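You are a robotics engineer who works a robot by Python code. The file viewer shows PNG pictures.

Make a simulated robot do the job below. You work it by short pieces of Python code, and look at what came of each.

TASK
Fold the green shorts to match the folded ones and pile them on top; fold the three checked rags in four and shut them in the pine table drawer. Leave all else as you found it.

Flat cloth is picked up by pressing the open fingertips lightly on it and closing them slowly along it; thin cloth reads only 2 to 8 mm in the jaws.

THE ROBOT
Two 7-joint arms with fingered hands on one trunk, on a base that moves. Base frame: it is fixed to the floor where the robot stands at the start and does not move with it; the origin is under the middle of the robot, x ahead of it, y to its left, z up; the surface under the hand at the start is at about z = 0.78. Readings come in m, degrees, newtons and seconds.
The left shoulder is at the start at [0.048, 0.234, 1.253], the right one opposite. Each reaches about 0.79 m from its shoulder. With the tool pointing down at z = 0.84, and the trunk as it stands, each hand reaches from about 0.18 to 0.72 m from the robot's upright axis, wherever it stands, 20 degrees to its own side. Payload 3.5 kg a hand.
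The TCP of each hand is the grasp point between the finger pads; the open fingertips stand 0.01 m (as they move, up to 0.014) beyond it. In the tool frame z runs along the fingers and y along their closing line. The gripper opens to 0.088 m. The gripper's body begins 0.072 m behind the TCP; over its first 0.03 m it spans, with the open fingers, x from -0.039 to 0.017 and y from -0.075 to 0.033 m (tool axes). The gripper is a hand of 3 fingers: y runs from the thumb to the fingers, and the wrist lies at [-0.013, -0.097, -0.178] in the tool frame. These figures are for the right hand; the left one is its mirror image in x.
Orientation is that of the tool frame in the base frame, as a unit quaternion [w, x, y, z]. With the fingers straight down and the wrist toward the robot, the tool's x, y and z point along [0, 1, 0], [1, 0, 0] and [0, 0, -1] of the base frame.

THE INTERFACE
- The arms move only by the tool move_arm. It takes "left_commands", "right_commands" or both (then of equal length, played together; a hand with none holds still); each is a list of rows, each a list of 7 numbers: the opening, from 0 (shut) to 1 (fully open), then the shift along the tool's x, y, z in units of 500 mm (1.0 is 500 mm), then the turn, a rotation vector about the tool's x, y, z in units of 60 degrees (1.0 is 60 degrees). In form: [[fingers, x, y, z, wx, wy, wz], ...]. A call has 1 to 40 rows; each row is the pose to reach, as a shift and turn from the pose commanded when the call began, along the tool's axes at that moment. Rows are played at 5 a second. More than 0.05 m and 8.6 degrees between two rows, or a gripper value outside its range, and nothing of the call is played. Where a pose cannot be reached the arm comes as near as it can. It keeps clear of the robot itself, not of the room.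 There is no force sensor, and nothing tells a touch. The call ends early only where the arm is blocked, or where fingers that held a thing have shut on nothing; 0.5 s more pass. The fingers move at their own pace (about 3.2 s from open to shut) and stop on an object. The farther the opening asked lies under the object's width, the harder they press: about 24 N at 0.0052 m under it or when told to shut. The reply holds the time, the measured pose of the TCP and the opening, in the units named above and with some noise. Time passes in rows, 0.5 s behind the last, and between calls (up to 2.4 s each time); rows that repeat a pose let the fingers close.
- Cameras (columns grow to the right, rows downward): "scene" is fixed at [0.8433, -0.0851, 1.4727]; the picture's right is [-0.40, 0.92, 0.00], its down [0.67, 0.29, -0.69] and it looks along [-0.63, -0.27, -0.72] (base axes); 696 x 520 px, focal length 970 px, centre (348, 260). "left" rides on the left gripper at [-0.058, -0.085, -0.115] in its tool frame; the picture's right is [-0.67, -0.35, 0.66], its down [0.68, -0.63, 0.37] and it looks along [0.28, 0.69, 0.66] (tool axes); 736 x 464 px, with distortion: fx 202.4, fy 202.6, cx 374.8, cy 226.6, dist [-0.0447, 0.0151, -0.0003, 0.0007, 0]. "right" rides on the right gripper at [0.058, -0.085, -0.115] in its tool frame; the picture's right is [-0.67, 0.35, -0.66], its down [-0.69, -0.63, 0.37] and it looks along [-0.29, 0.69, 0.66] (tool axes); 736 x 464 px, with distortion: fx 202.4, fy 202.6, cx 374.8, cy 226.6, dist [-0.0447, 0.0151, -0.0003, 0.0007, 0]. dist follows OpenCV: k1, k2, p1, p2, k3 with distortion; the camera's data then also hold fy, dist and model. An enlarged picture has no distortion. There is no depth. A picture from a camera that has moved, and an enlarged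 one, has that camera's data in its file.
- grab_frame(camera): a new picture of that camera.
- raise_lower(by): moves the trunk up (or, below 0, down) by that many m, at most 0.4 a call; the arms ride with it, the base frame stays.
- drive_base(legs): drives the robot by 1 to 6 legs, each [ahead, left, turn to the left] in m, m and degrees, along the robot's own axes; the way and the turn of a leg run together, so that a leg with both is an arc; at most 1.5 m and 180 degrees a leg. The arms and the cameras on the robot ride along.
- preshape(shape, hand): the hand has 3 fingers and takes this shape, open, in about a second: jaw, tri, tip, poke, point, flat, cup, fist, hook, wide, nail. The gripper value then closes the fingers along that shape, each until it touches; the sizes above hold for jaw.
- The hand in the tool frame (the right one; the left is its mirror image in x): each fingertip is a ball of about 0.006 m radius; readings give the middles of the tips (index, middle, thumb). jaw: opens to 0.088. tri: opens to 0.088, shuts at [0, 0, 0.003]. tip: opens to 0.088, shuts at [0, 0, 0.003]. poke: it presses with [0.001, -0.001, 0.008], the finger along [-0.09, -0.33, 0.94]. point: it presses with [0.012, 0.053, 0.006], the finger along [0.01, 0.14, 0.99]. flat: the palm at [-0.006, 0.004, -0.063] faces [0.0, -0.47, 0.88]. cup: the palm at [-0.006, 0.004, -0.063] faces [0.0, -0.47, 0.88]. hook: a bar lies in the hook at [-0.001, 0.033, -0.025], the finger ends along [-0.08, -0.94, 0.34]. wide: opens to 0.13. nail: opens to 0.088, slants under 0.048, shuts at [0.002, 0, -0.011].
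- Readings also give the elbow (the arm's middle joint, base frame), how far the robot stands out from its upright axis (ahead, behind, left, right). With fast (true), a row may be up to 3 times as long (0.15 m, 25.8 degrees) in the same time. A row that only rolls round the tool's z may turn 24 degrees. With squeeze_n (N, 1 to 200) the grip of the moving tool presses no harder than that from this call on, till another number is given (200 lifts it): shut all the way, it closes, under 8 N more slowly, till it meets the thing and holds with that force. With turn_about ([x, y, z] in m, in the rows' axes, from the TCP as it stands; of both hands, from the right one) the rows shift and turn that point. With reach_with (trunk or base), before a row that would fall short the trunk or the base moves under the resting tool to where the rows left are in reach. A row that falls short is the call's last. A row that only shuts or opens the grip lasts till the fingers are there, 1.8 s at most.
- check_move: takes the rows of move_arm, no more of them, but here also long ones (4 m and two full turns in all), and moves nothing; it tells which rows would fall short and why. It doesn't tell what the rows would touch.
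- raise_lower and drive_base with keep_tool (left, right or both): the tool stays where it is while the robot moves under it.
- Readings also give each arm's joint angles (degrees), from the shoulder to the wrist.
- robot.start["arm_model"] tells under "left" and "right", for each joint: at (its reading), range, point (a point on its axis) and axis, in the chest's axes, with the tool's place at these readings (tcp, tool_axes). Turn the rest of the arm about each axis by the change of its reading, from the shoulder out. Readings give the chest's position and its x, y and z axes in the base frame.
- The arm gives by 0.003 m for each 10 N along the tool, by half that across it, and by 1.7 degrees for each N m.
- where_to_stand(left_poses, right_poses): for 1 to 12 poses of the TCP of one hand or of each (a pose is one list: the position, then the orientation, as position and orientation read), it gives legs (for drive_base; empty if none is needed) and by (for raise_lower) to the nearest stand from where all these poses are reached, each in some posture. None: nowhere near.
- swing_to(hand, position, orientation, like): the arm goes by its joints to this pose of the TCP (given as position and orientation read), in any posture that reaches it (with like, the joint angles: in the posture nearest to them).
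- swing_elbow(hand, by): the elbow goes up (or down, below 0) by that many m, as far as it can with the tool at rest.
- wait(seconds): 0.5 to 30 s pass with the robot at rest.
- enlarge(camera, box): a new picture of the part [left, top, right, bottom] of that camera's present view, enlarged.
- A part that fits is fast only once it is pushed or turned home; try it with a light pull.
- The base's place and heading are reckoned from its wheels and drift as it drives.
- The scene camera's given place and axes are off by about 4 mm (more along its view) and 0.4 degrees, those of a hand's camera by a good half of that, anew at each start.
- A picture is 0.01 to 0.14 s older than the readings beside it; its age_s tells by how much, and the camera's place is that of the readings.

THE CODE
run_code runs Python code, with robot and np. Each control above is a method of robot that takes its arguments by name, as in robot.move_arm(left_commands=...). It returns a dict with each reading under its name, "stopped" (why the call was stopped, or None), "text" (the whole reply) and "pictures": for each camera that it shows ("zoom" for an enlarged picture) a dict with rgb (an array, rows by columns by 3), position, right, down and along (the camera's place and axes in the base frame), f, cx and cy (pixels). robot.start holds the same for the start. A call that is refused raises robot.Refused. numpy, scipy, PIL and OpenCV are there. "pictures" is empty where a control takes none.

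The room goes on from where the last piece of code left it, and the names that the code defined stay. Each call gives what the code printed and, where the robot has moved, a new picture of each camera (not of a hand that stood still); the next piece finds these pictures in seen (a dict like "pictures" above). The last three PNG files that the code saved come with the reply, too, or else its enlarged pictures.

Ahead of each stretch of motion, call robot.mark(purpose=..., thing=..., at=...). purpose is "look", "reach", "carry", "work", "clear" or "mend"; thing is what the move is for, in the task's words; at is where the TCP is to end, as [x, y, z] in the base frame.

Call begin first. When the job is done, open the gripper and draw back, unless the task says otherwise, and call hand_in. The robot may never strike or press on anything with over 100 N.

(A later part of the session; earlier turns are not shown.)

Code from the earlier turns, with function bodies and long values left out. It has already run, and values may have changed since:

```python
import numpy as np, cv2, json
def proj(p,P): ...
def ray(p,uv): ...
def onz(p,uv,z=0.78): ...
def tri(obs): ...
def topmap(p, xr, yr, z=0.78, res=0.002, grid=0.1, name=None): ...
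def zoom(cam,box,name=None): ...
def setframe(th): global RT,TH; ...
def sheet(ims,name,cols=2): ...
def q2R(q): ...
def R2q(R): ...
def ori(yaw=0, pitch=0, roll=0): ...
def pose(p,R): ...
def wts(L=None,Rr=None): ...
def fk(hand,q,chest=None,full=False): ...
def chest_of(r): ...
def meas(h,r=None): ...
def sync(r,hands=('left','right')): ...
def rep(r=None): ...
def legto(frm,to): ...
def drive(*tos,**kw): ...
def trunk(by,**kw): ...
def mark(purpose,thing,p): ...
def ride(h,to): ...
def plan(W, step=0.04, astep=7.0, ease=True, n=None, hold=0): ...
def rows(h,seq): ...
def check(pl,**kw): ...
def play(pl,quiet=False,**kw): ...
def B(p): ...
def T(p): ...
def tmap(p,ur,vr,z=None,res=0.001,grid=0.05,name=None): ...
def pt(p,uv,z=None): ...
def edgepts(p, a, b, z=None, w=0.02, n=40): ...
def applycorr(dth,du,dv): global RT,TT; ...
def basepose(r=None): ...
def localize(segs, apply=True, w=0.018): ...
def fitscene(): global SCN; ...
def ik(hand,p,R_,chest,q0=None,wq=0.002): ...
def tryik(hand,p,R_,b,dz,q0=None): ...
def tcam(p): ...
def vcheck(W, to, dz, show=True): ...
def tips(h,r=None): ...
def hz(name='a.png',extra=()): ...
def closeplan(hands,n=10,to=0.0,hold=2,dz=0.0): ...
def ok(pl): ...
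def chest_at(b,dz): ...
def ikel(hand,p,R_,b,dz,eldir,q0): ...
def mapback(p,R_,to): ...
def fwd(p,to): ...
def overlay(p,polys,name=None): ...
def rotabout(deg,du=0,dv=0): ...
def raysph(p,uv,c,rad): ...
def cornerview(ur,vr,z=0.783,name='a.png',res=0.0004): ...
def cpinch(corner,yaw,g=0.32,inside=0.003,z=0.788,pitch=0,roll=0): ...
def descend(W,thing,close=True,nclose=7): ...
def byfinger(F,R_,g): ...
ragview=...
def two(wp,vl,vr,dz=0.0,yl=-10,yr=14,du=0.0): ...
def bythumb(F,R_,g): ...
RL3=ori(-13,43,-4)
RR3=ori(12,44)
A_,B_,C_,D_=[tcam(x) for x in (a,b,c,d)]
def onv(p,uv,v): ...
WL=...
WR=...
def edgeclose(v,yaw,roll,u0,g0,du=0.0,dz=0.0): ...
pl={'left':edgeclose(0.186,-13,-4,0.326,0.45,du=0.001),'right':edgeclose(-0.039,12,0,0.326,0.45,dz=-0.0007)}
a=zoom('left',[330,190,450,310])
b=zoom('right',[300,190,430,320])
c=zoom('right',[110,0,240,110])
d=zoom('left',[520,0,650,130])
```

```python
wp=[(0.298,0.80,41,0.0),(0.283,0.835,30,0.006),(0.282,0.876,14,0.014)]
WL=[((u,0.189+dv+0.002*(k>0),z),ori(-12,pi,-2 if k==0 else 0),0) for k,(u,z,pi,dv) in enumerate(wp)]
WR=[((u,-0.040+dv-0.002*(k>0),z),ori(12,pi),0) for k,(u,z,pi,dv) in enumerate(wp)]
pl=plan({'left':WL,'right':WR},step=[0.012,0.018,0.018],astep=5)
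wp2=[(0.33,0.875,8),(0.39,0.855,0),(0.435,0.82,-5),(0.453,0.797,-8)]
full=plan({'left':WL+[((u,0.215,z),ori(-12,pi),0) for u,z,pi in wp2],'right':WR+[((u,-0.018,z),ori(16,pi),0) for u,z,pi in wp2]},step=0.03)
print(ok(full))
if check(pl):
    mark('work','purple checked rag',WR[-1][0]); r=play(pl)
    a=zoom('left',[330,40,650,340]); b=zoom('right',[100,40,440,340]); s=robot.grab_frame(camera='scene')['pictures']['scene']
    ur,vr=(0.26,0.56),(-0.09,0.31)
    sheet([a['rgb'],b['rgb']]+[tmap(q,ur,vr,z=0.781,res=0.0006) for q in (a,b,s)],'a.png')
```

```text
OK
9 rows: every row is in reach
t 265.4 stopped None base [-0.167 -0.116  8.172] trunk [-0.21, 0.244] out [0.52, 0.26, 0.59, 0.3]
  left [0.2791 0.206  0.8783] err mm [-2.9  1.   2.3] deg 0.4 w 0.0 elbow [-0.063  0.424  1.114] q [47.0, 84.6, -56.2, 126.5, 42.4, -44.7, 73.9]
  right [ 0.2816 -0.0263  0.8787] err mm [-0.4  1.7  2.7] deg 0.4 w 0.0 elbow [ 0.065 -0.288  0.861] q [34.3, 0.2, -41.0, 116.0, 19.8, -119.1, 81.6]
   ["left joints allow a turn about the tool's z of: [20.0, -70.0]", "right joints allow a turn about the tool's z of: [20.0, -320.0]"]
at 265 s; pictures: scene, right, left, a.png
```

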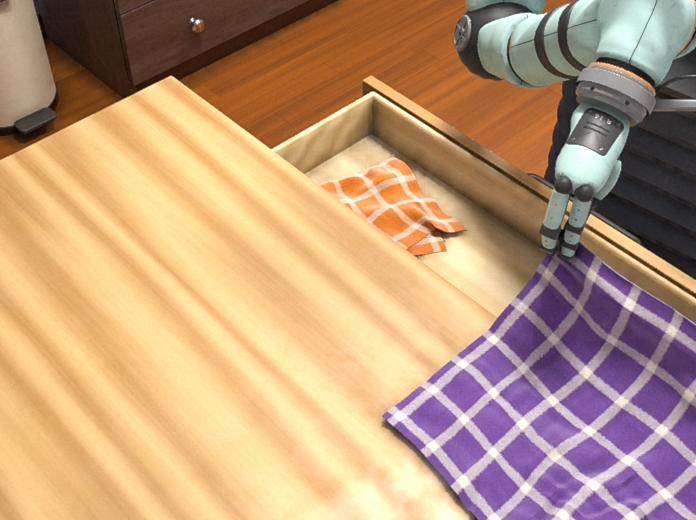

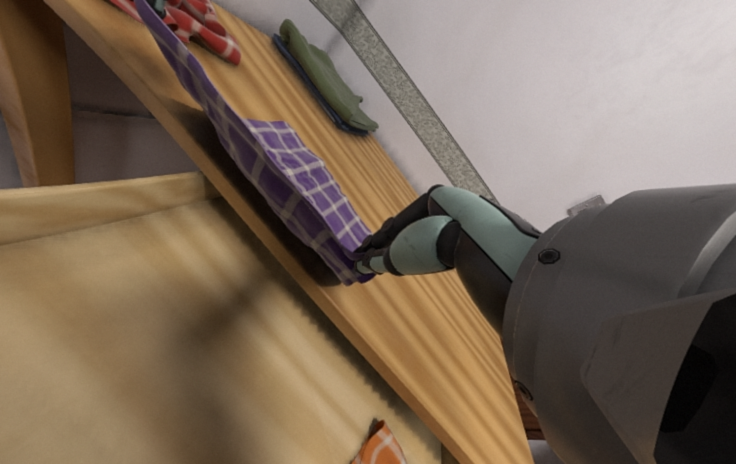

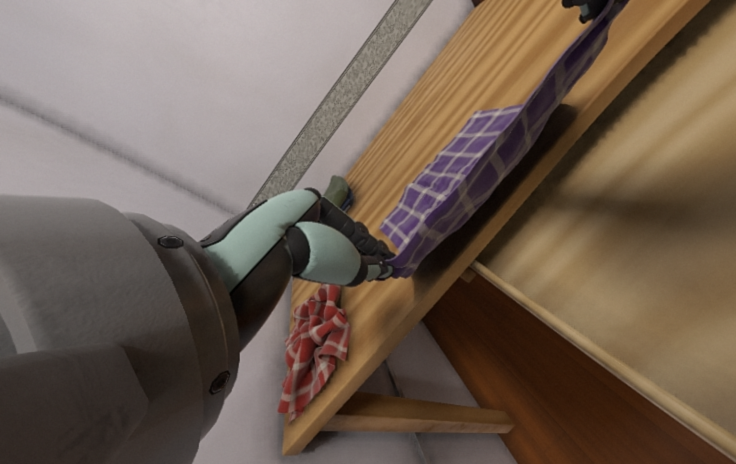

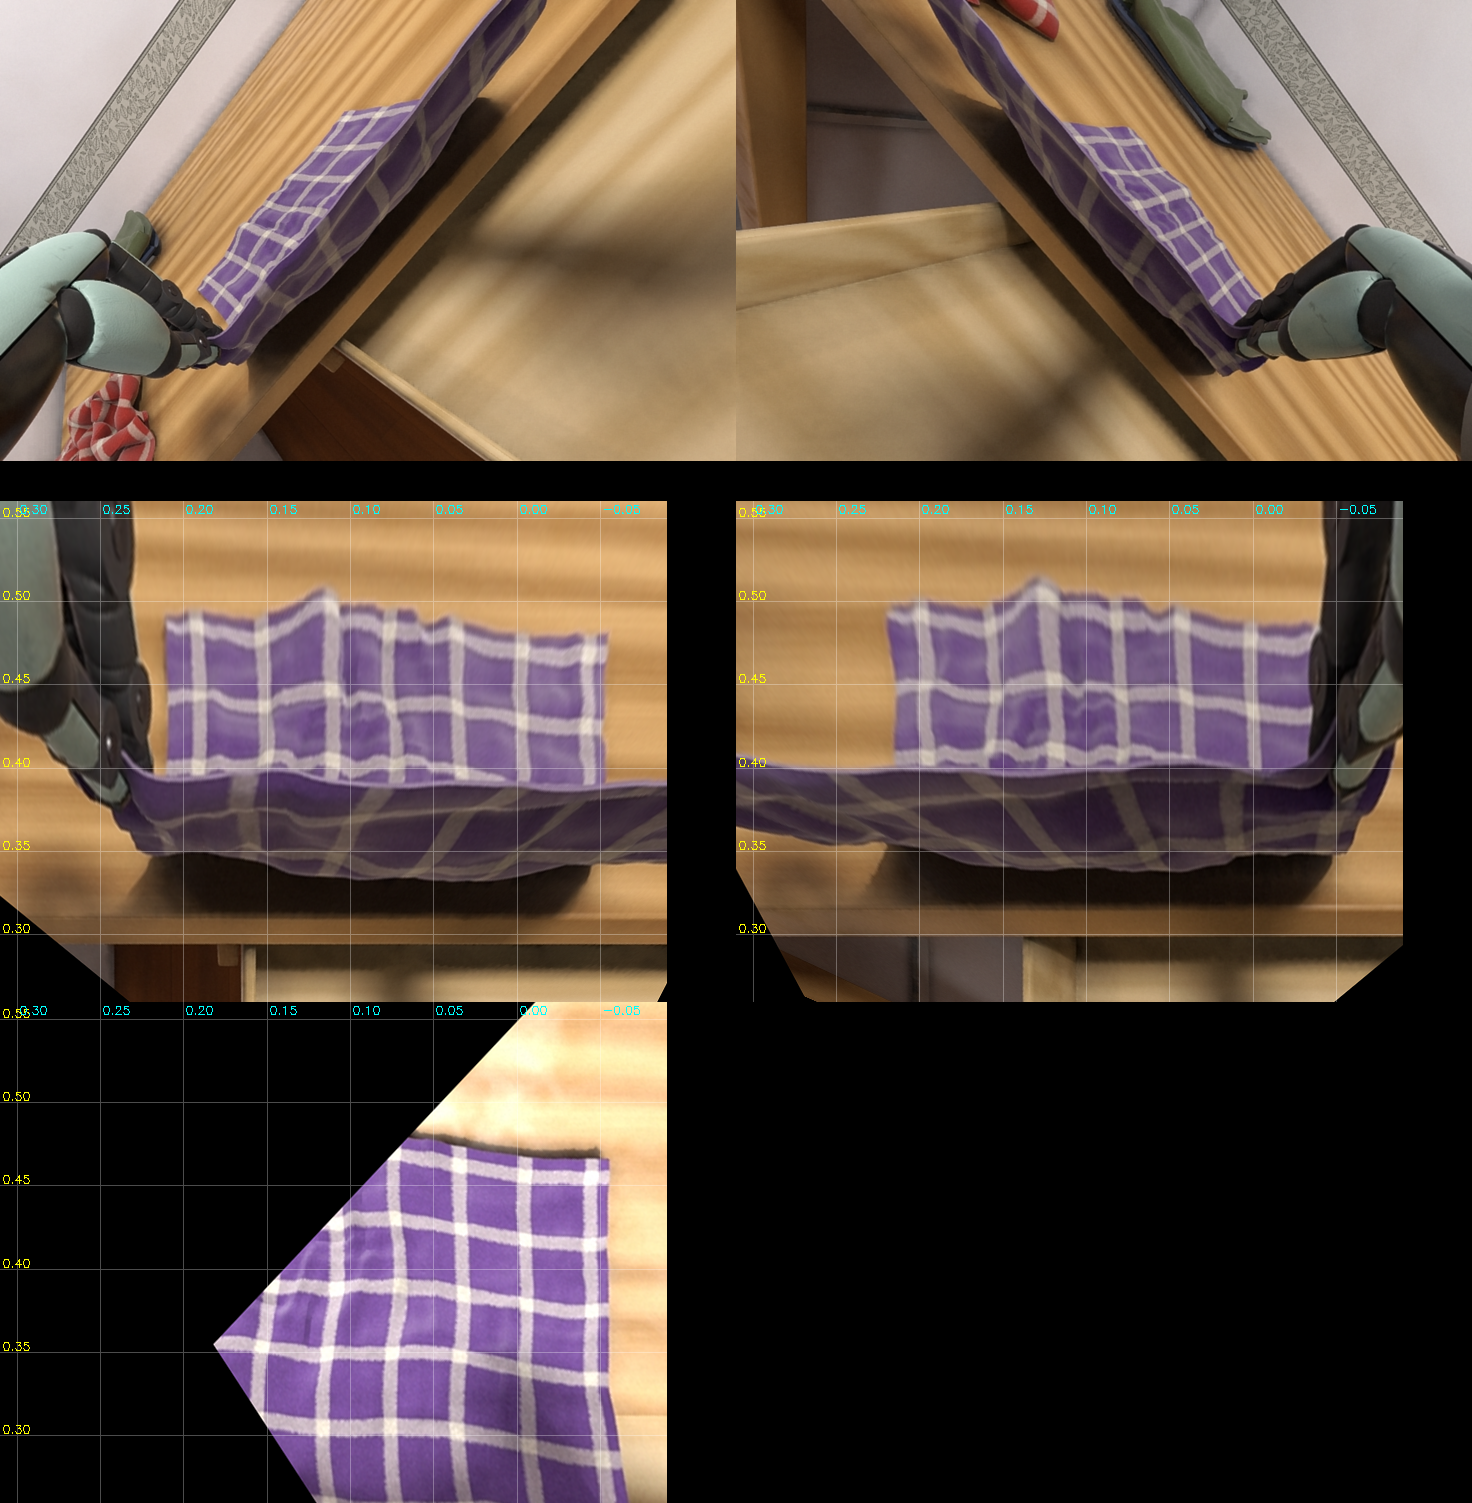

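```python
wp2=[(0.335,0.874,3,0.3),(0.39,0.856,-6,0.7),(0.431,0.824,-11,1),(0.451,0.7955,-12,1)]
WL=[((u+0.012*f,0.205+(0.1945-0.205)*f,z),ori(-10,pi),0) for u,z,pi,f in wp2]
WR=[((u,-0.028+(-0.037+0.028)*f,z),ori(14,pi),0) for u,z,pi,f in wp2]
pl=plan({'left':WL,'right':WR},step=[0.022,0.022,0.02,0.014],astep=5)
if check(pl):
    mark('work','purple checked rag',WR[-1][0]); r=play(pl); print(tips('left'),tips('right'))
    a=zoom('left',[330,40,650,340]); b=zoom('right',[100,40,440,340]); s=robot.grab_frame(camera='scene')['pictures']['scene']
    ur,vr=(0.26,0.56),(-0.09,0.31)
    sheet([a['rgb'],b['rgb']]+[tmap(q,ur,vr,z=0.783,res=0.0006) for q in (a,b,s)],'a.png')
```

```text
13 rows: every row is in reach
t 268.3 stopped None base [-0.167 -0.116  8.172] trunk [-0.21, 0.244] out [0.72, 0.26, 0.41, 0.3]
  left [0.4619 0.1968 0.797 ] err mm [-1.1  2.3  1.5] deg 0.1 w 0.0 elbow [0.128 0.273 1.06 ] q [74.8, 39.7, -67.7, 50.9, 93.5, -62.0, 25.5]
  right [ 0.4507 -0.0342  0.7982] err mm [-0.3  2.8  2.7] deg 0.7 w 0.0 elbow [ 0.2   -0.276  0.99 ] q [67.7, 10.0, -39.5, 55.3, 54.9, -89.2, 65.1]
   ["left joints allow a turn about the tool's z of: [20.0, -70.0]", "right joints allow a turn about the tool's z of: [40.0, -50.0]"]
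[[0.46084224 0.19089717 0.79353875]
 [0.46236419 0.20514909 0.79433021]
 [0.45909902 0.19770048 0.79485639]] [[ 0.45148861 -0.02779479  0.79449537]
 [ 0.45626864 -0.0408112   0.79345409]
 [ 0.44880744 -0.03580629  0.79557574]]
at 268 s; pictures: scene, right, left, a.png
```

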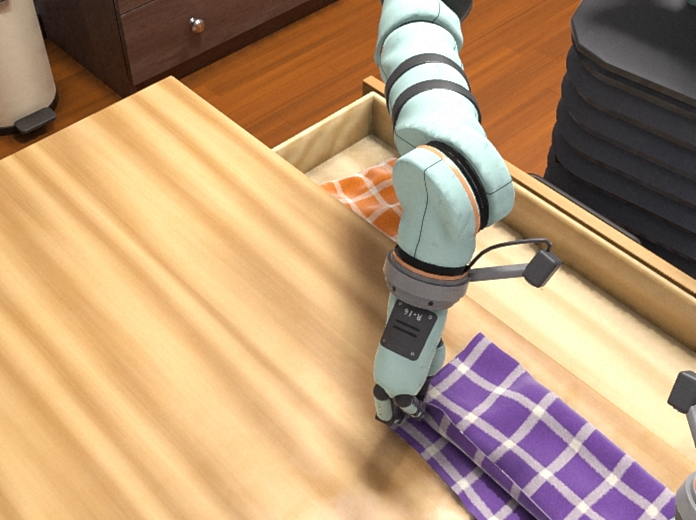

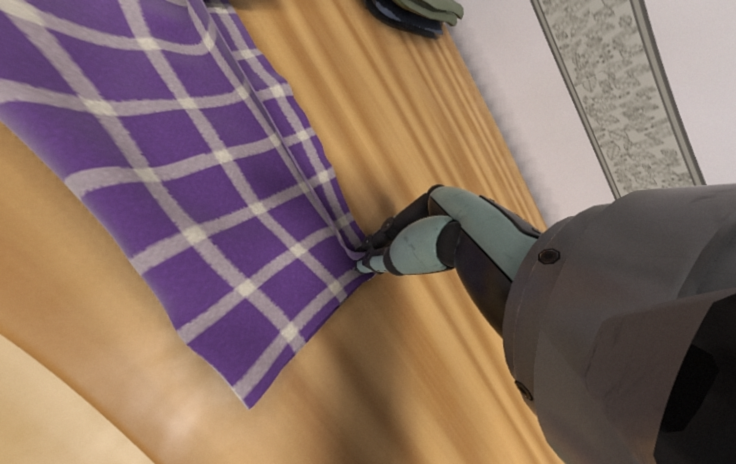

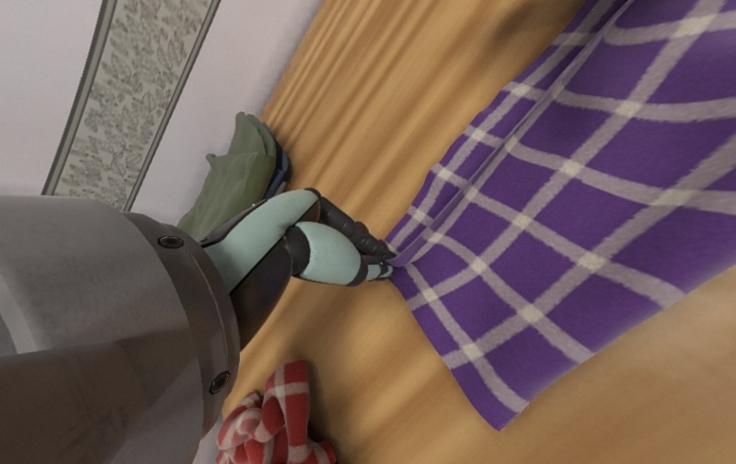

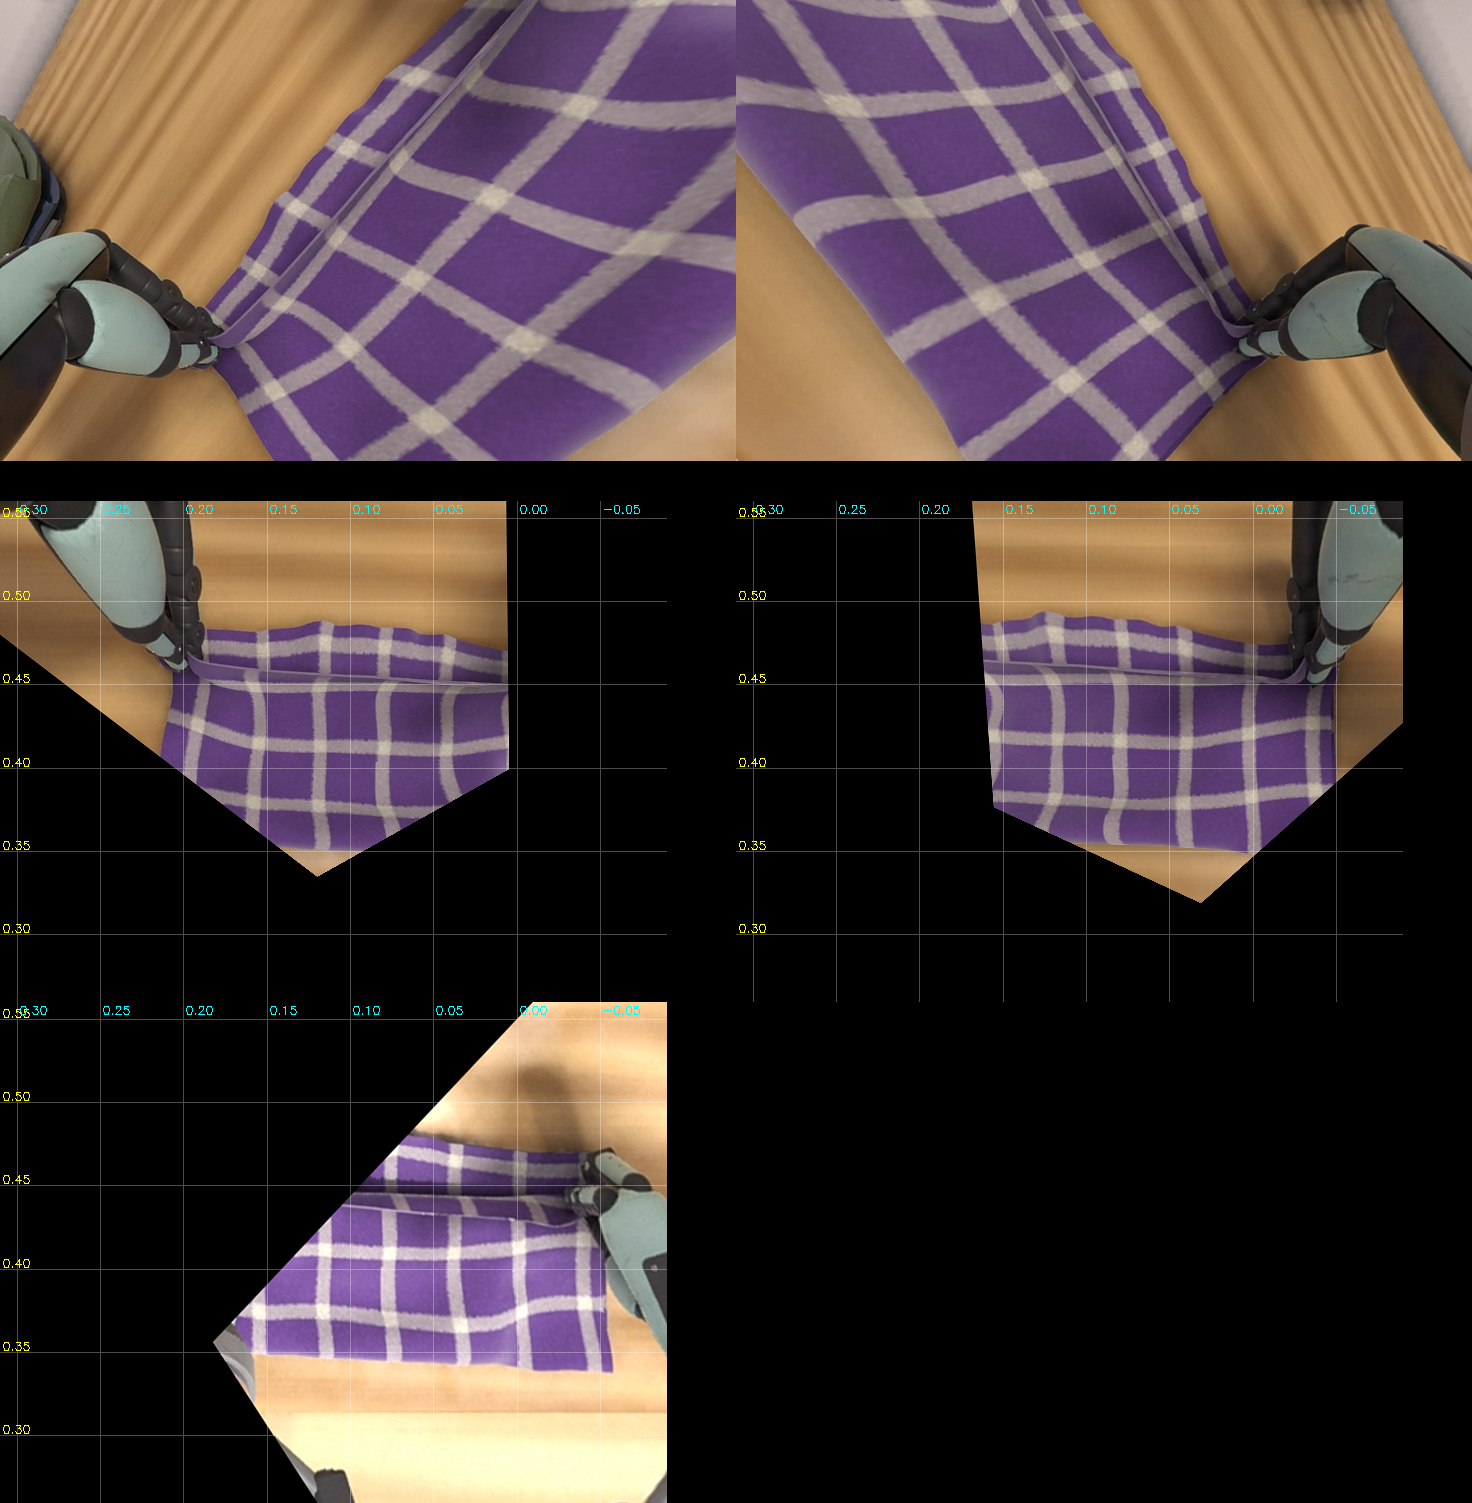

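```python
tl=tips('left')[2]; tr=tips('right')[2]
WL=[bythumb((0.464,0.1955,0.7945),ori(-10,-6),0.3),bythumb((0.473,0.1955,0.803),ori(-10,2),0.48),((0.47,0.19,0.86),ori(-22,6),0.55),((0.425,0.15,0.94),ori(-62,0),0.55)]
WR=[bythumb((0.452,-0.038,0.7935),ori(14,-6),0.3),bythumb((0.461,-0.038,0.802),ori(14,2),0.48),((0.45,-0.03,0.86),ori(26,6),0.55),((0.375,0.01,0.94),ori(62,0),0.55)]
pl=plan({'left':WL,'right':WR},step=[0.005,0.006,0.03,0.035],astep=7.5)
if check(pl):
    mark('clear','purple checked rag',WR[-1][0]); r=play(pl)
    ragview(ur=(0.28,0.56),vr=(-0.10,0.28),z=0.783,res=0.0006)
```

```text
17 rows: every row is in reach
t 272.2 stopped None base [-0.167 -0.116  8.172] trunk [-0.21, 0.244] out [0.66, 0.26, 0.46, 0.34]
  left [0.4234 0.152  0.942 ] err mm [-1.6  2.   2. ] deg 0.3 w 0.0468 elbow [0.108 0.317 1.104] q [77.7, 51.2, -54.9, 66.8, 127.3, -79.6, -22.2]
  right [0.3744 0.0107 0.9426] err mm [-0.6  0.7  2.6] deg 0.3 w 0.0473 elbow [ 0.223 -0.328  1.023] q [71.5, 22.2, -40.7, 86.3, 82.0, -91.1, 35.3]
   ["left joints allow a turn about the tool's z of: [40.0, -170.0]", "right joints allow a turn about the tool's z of: [90.0, -70.0]"]
at 272 s; pictures: scene, right, left, a.png
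```

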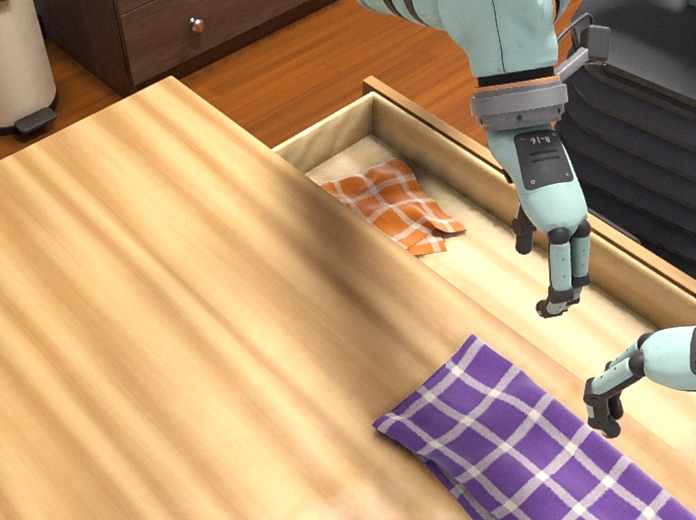

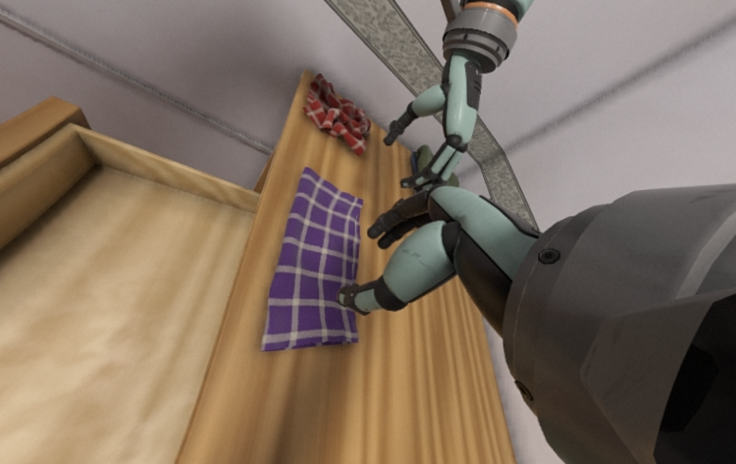

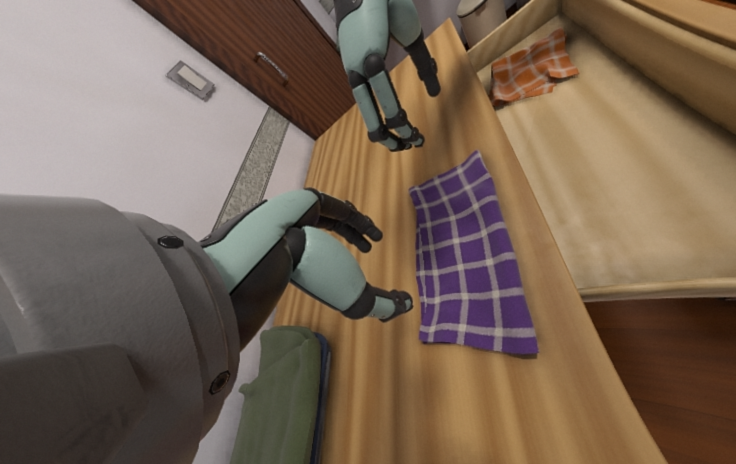

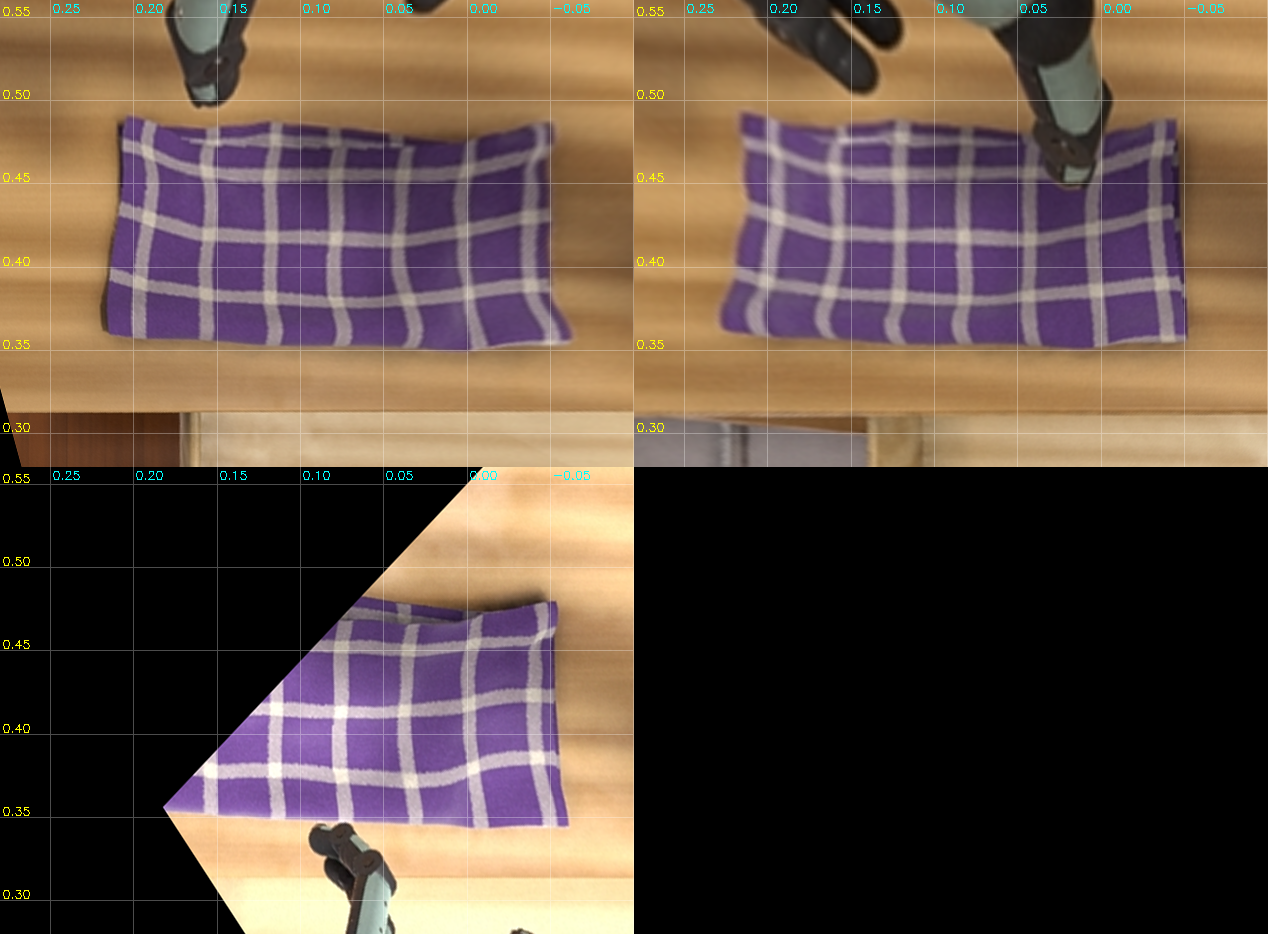

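```python
VM=0.079; UN=0.377; UFa=0.449
mark('reach','purple checked rag',(UN,VM,0.79))
r=trunk(-0.1)
WL=[((UFa,VM,0.815),ori(-90,0.8),0.55)]; WR=[((UN,VM,0.815),ori(90,0.8),0.55)]
pl=plan({'left':[((0.445,0.115,0.835),ori(-80,0.5),0.55)]+WL,'right':[((UN,0.045,0.835),ori(80,0.5),0.55)]+WR},step=0.025,astep=7.5)
print(ok(plan({'left':WL+[((UFa,VM,0.787),None,0.55),((UFa,VM,0.787),None,0),((UFa,VM,0.85),None,0)],'right':WR+[((UN,VM,0.787),None,0.55),((UN,VM,0.787),None,0),((UN,VM,0.85),None,0)]})))
check(pl)
```

```text
t 274.0 stopped None base [-0.167 -0.116  8.172] trunk [-0.11, 0.344] out [0.66, 0.26, 0.5, 0.36]
  left [0.4225 0.1519 0.8442] err mm [0. 0. 0.] deg 0.0 w 0.0468 elbow [0.125 0.349 0.962] q [76.2, 57.4, -39.8, 83.8, 120.9, -86.8, -8.4]
  right [0.3737 0.0099 0.8446] err mm [0. 0. 0.] deg 0.0 w 0.0473 elbow [ 0.282 -0.354  0.945] q [85.7, 34.3, -51.0, 99.4, 86.7, -86.9, 48.1]
OK
6 rows: every row is in reach
at 274 s; pictures: scene, right, left
```

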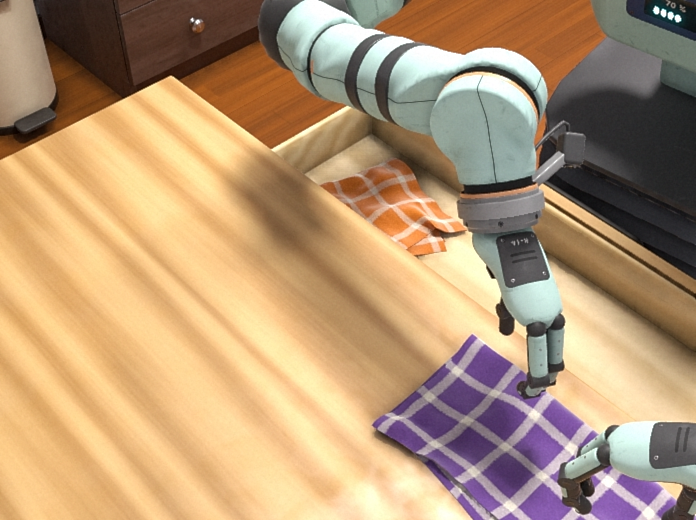

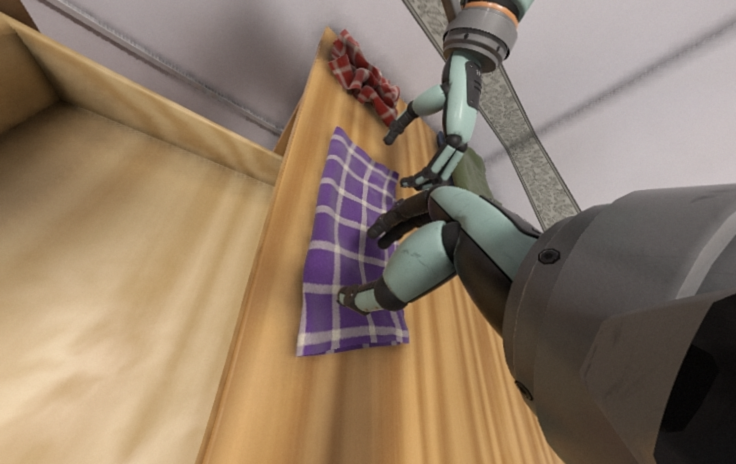

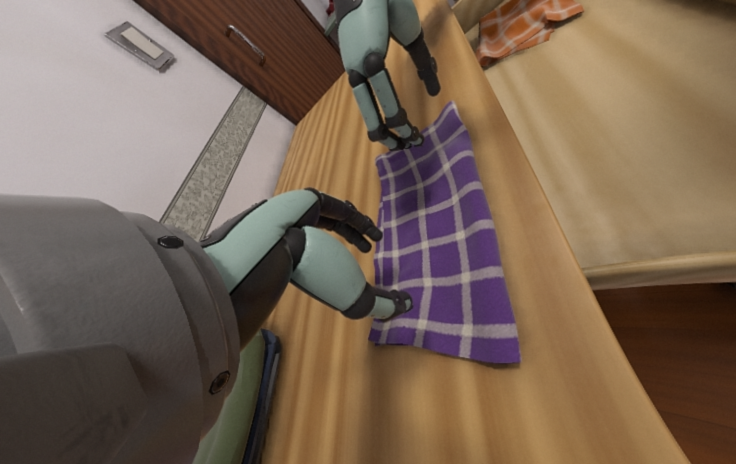

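```python
pl=plan({'left':[((0.446,0.115,0.832),ori(-80,0.5),0.55),((UFa+0.001,VM,0.806),ori(-90,0.8),0.55),((UFa+0.001,VM-0.0005,0.787),ori(-90,0.8),0.55)],
         'right':[((UN,0.045,0.832),ori(80,0.5),0.55),((UN,VM-0.001,0.806),ori(90,0.8),0.55),((UN,VM-0.001,0.787),ori(90,0.8),0.55)]},step=[0.025,0.022,0.01],astep=7.5)
if check(pl):
    r=play(pl); print(tips('left'),tips('right'))
    a=zoom('left',[320,150,560,390]); b=zoom('right',[230,130,470,370]); c=zoom('scene',[400,330,696,520]); sheet([a['rgb'],b['rgb'],c['rgb']],'a.png')
```

```text
8 rows: every row is in reach
t 276.1 stopped None base [-0.167 -0.116  8.172] trunk [-0.11, 0.344] out [0.73, 0.26, 0.39, 0.31]
  left [0.4507 0.0771 0.7898] err mm [ 0.7 -1.4  2.8] deg 0.3 w 0.048 elbow [0.186 0.254 0.94 ] q [82.9, 36.3, -42.0, 56.7, 128.6, -101.2, -36.8]
  right [0.3766 0.0789 0.7909] err mm [-0.4  0.9  3.9] deg 0.2 w 0.0478 elbow [ 0.269 -0.277  0.918] q [85.1, 18.5, -49.2, 72.7, 97.2, -79.8, 1.8]
   ["left joints allow a turn about the tool's z of: [30.0, -90.0]", "right joints allow a turn about the tool's z of: [120.0, -50.0]"]
[[0.44572575 0.04752614 0.78758067]
 [0.45982597 0.04708946 0.78701224]
 [0.45185856 0.10821487 0.78749741]] [[0.37159038 0.10947841 0.78803618]
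 [0.38489303 0.10882481 0.78821642]
 [0.37752107 0.04718493 0.78865183]]
at 276 s; pictures: scene, right, left, a.png
```

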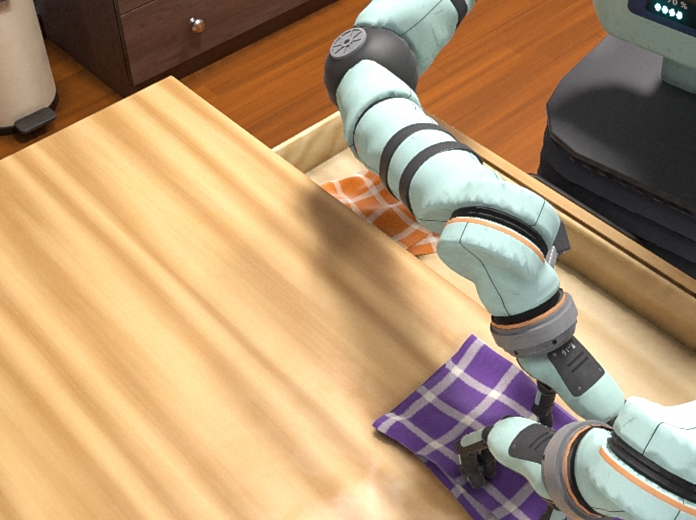

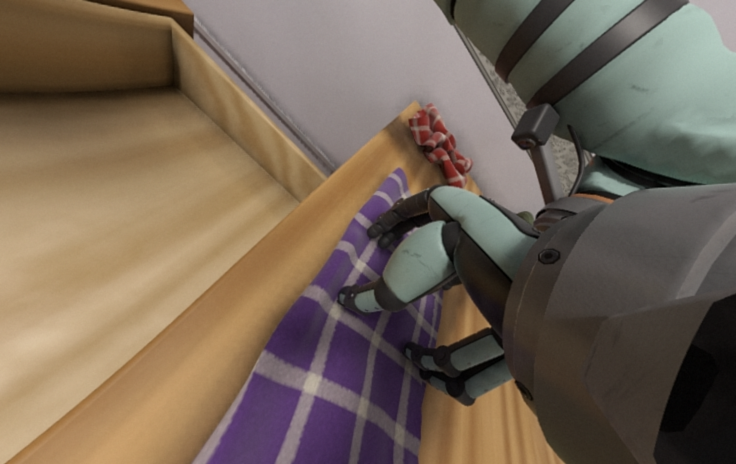

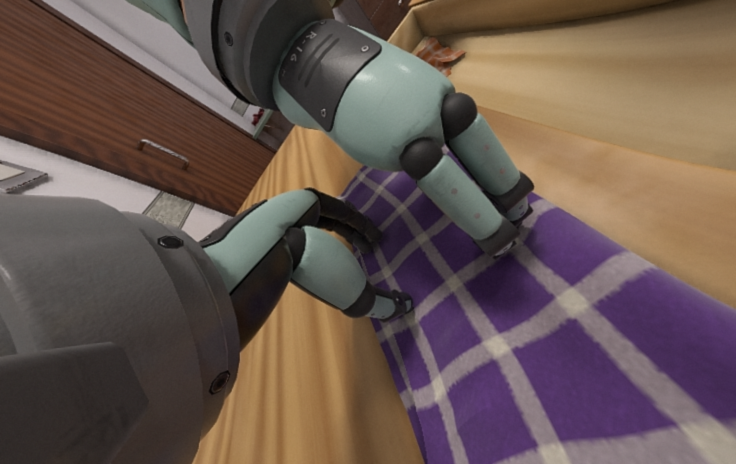

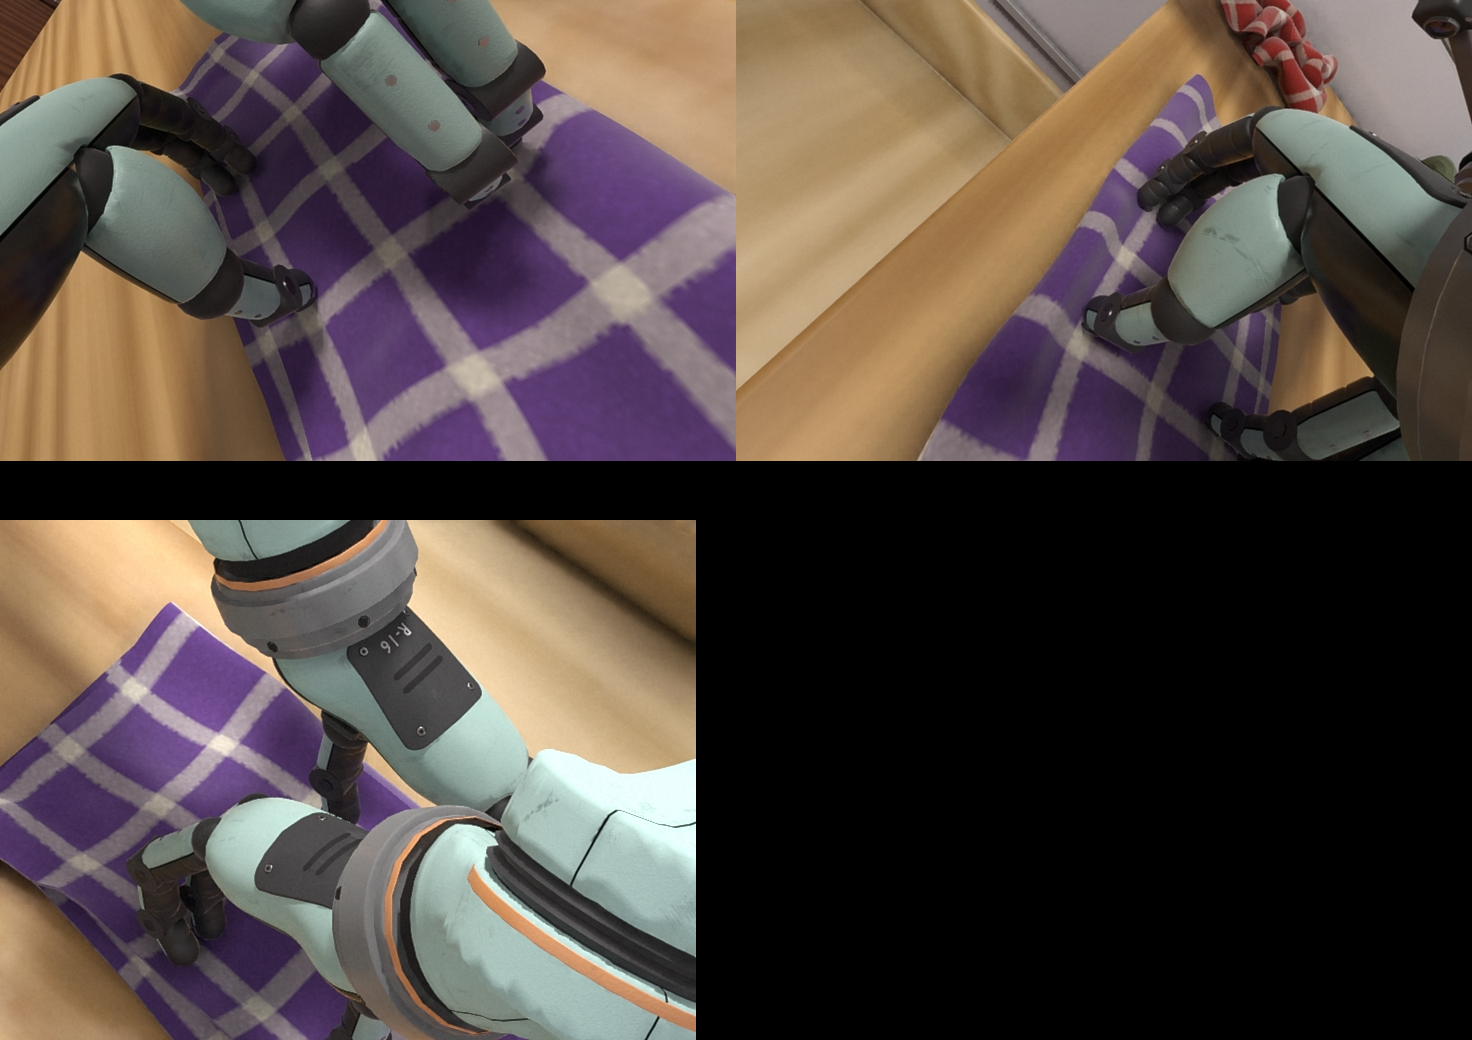

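```python
r=play(closeplan(('left','right'),n=11,hold=1)); print(tips('left'),tips('right'))
a=zoom('left',[320,120,600,400]); b=zoom('right',[230,130,520,420]); c=zoom('scene',[400,330,696,520]); sheet([a['rgb'],b['rgb'],c['rgb']],'a.png')
```

```text
t 280.8 stopped None base [-0.167 -0.116  8.172] trunk [-0.11, 0.344] out [0.73, 0.26, 0.39, 0.31]
  left [0.4497 0.0767 0.7884] err mm [-0.3 -1.8  1.4] deg 0.3 w 0.0096 elbow [0.185 0.256 0.939] q [82.6, 36.4, -41.8, 57.1, 128.8, -101.0, -36.8]
  right [0.3763 0.0787 0.7897] err mm [-0.7  0.7  2.7] deg 0.5 w 0.0094 elbow [ 0.269 -0.278  0.916] q [84.9, 18.6, -49.1, 72.9, 97.1, -79.6, 1.7]
   ["left joints allow a turn about the tool's z of: [30.0, -90.0]", "right joints allow a turn about the tool's z of: [120.0, -50.0]"]
[[0.44734947 0.06779511 0.78696517]
 [0.45874405 0.06536494 0.78670494]
 [0.45157688 0.07992249 0.7888402 ]] [[0.37536957 0.08806479 0.78818639]
 [0.38496658 0.08813315 0.78744964]
 [0.37724366 0.07555803 0.78893386]]
at 281 s; pictures: scene, right, left, a.png
```

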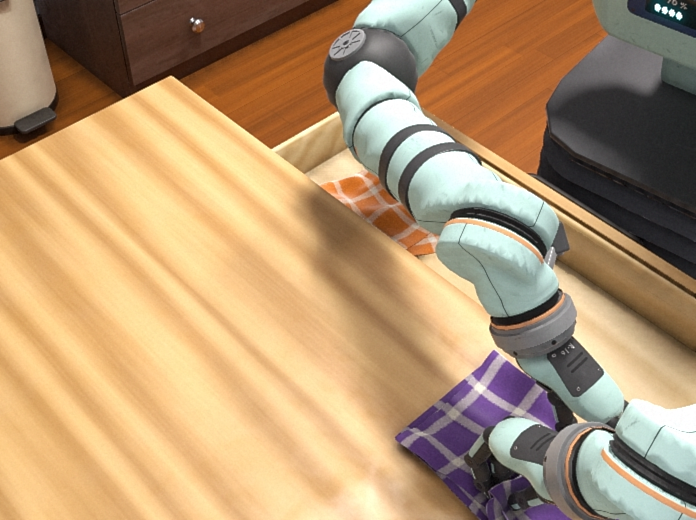

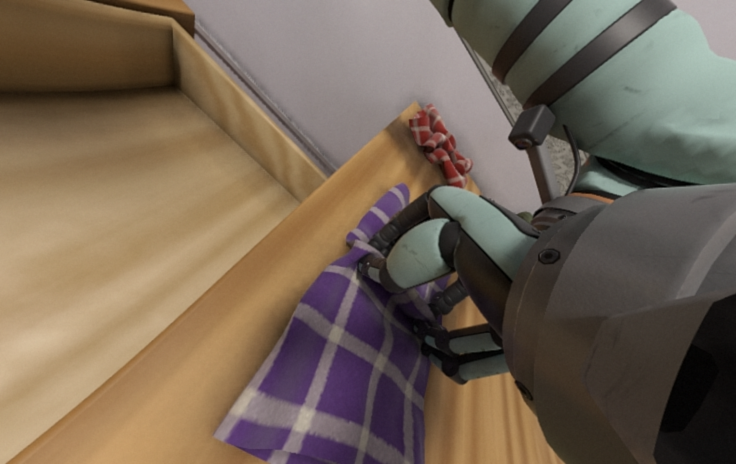

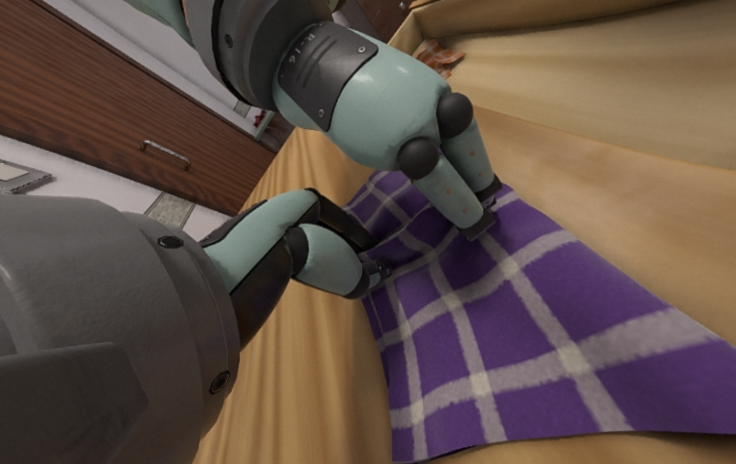

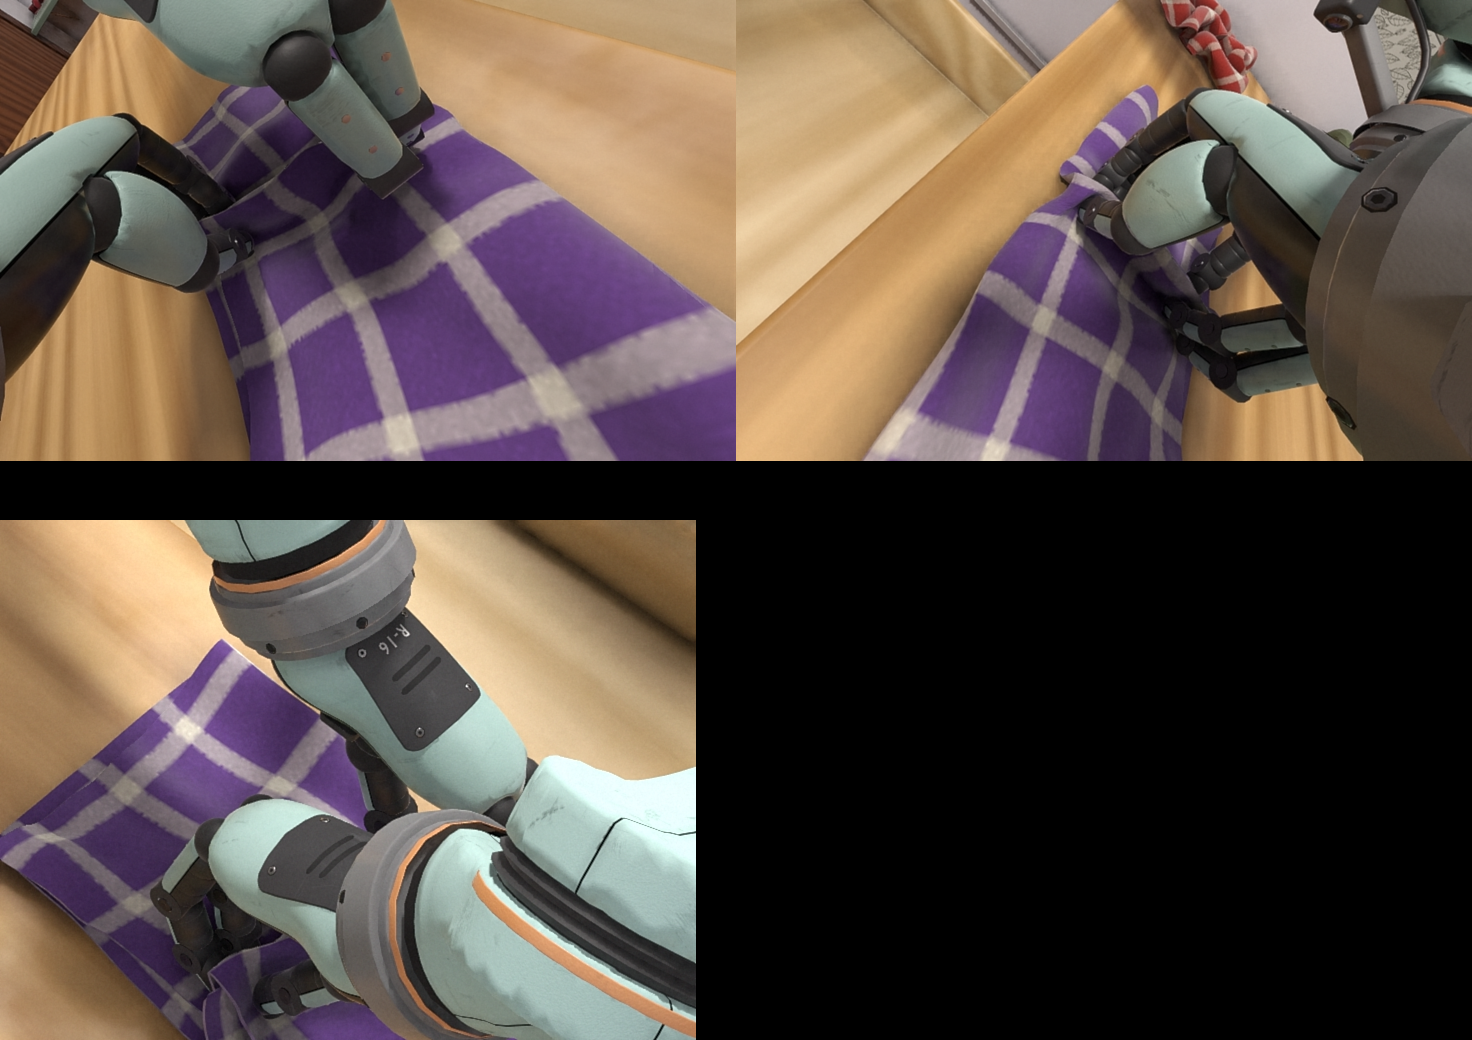

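```python
pl=plan({'left':[((UFa-0.003,VM,0.81),None,0),((UFa-0.018,VM,0.835),None,0)],'right':[((UN-0.004,VM-0.001,0.81),None,0),((UN-0.020,VM-0.001,0.835),None,0)]},step=0.013)
if check(pl):
    mark('work','purple checked rag',(UN-0.02,VM,0.935)); r=play(pl,quiet=True)
    if not r['stopped']: r=trunk(0.1)
    a=zoom('left',[320,150,560,390]); b=zoom('right',[230,170,470,410]); c=zoom('scene',[440,260,696,520]); sheet([a['rgb'],b['rgb'],c['rgb']],'a.png')
```

```text
6 rows: every row is in reach
t 284.8 stopped None base [-0.167 -0.116  8.172] trunk [-0.21, 0.244] out [0.71, 0.26, 0.35, 0.3]
  left [0.433  0.0783 0.9306] err mm [0. 0. 0.] deg 0.0 w 0.0058 elbow [0.158 0.212 1.074] q [79.3, 26.6, -31.1, 42.5, 123.9, -112.1, -37.4]
  right [0.3589 0.0789 0.9311] err mm [0. 0. 0.] deg 0.0 w 0.007 elbow [ 0.227 -0.268  1.058] q [81.3, 14.0, -47.6, 64.1, 101.0, -81.2, -2.7]
at 285 s; pictures: scene, right, left, a.png
```

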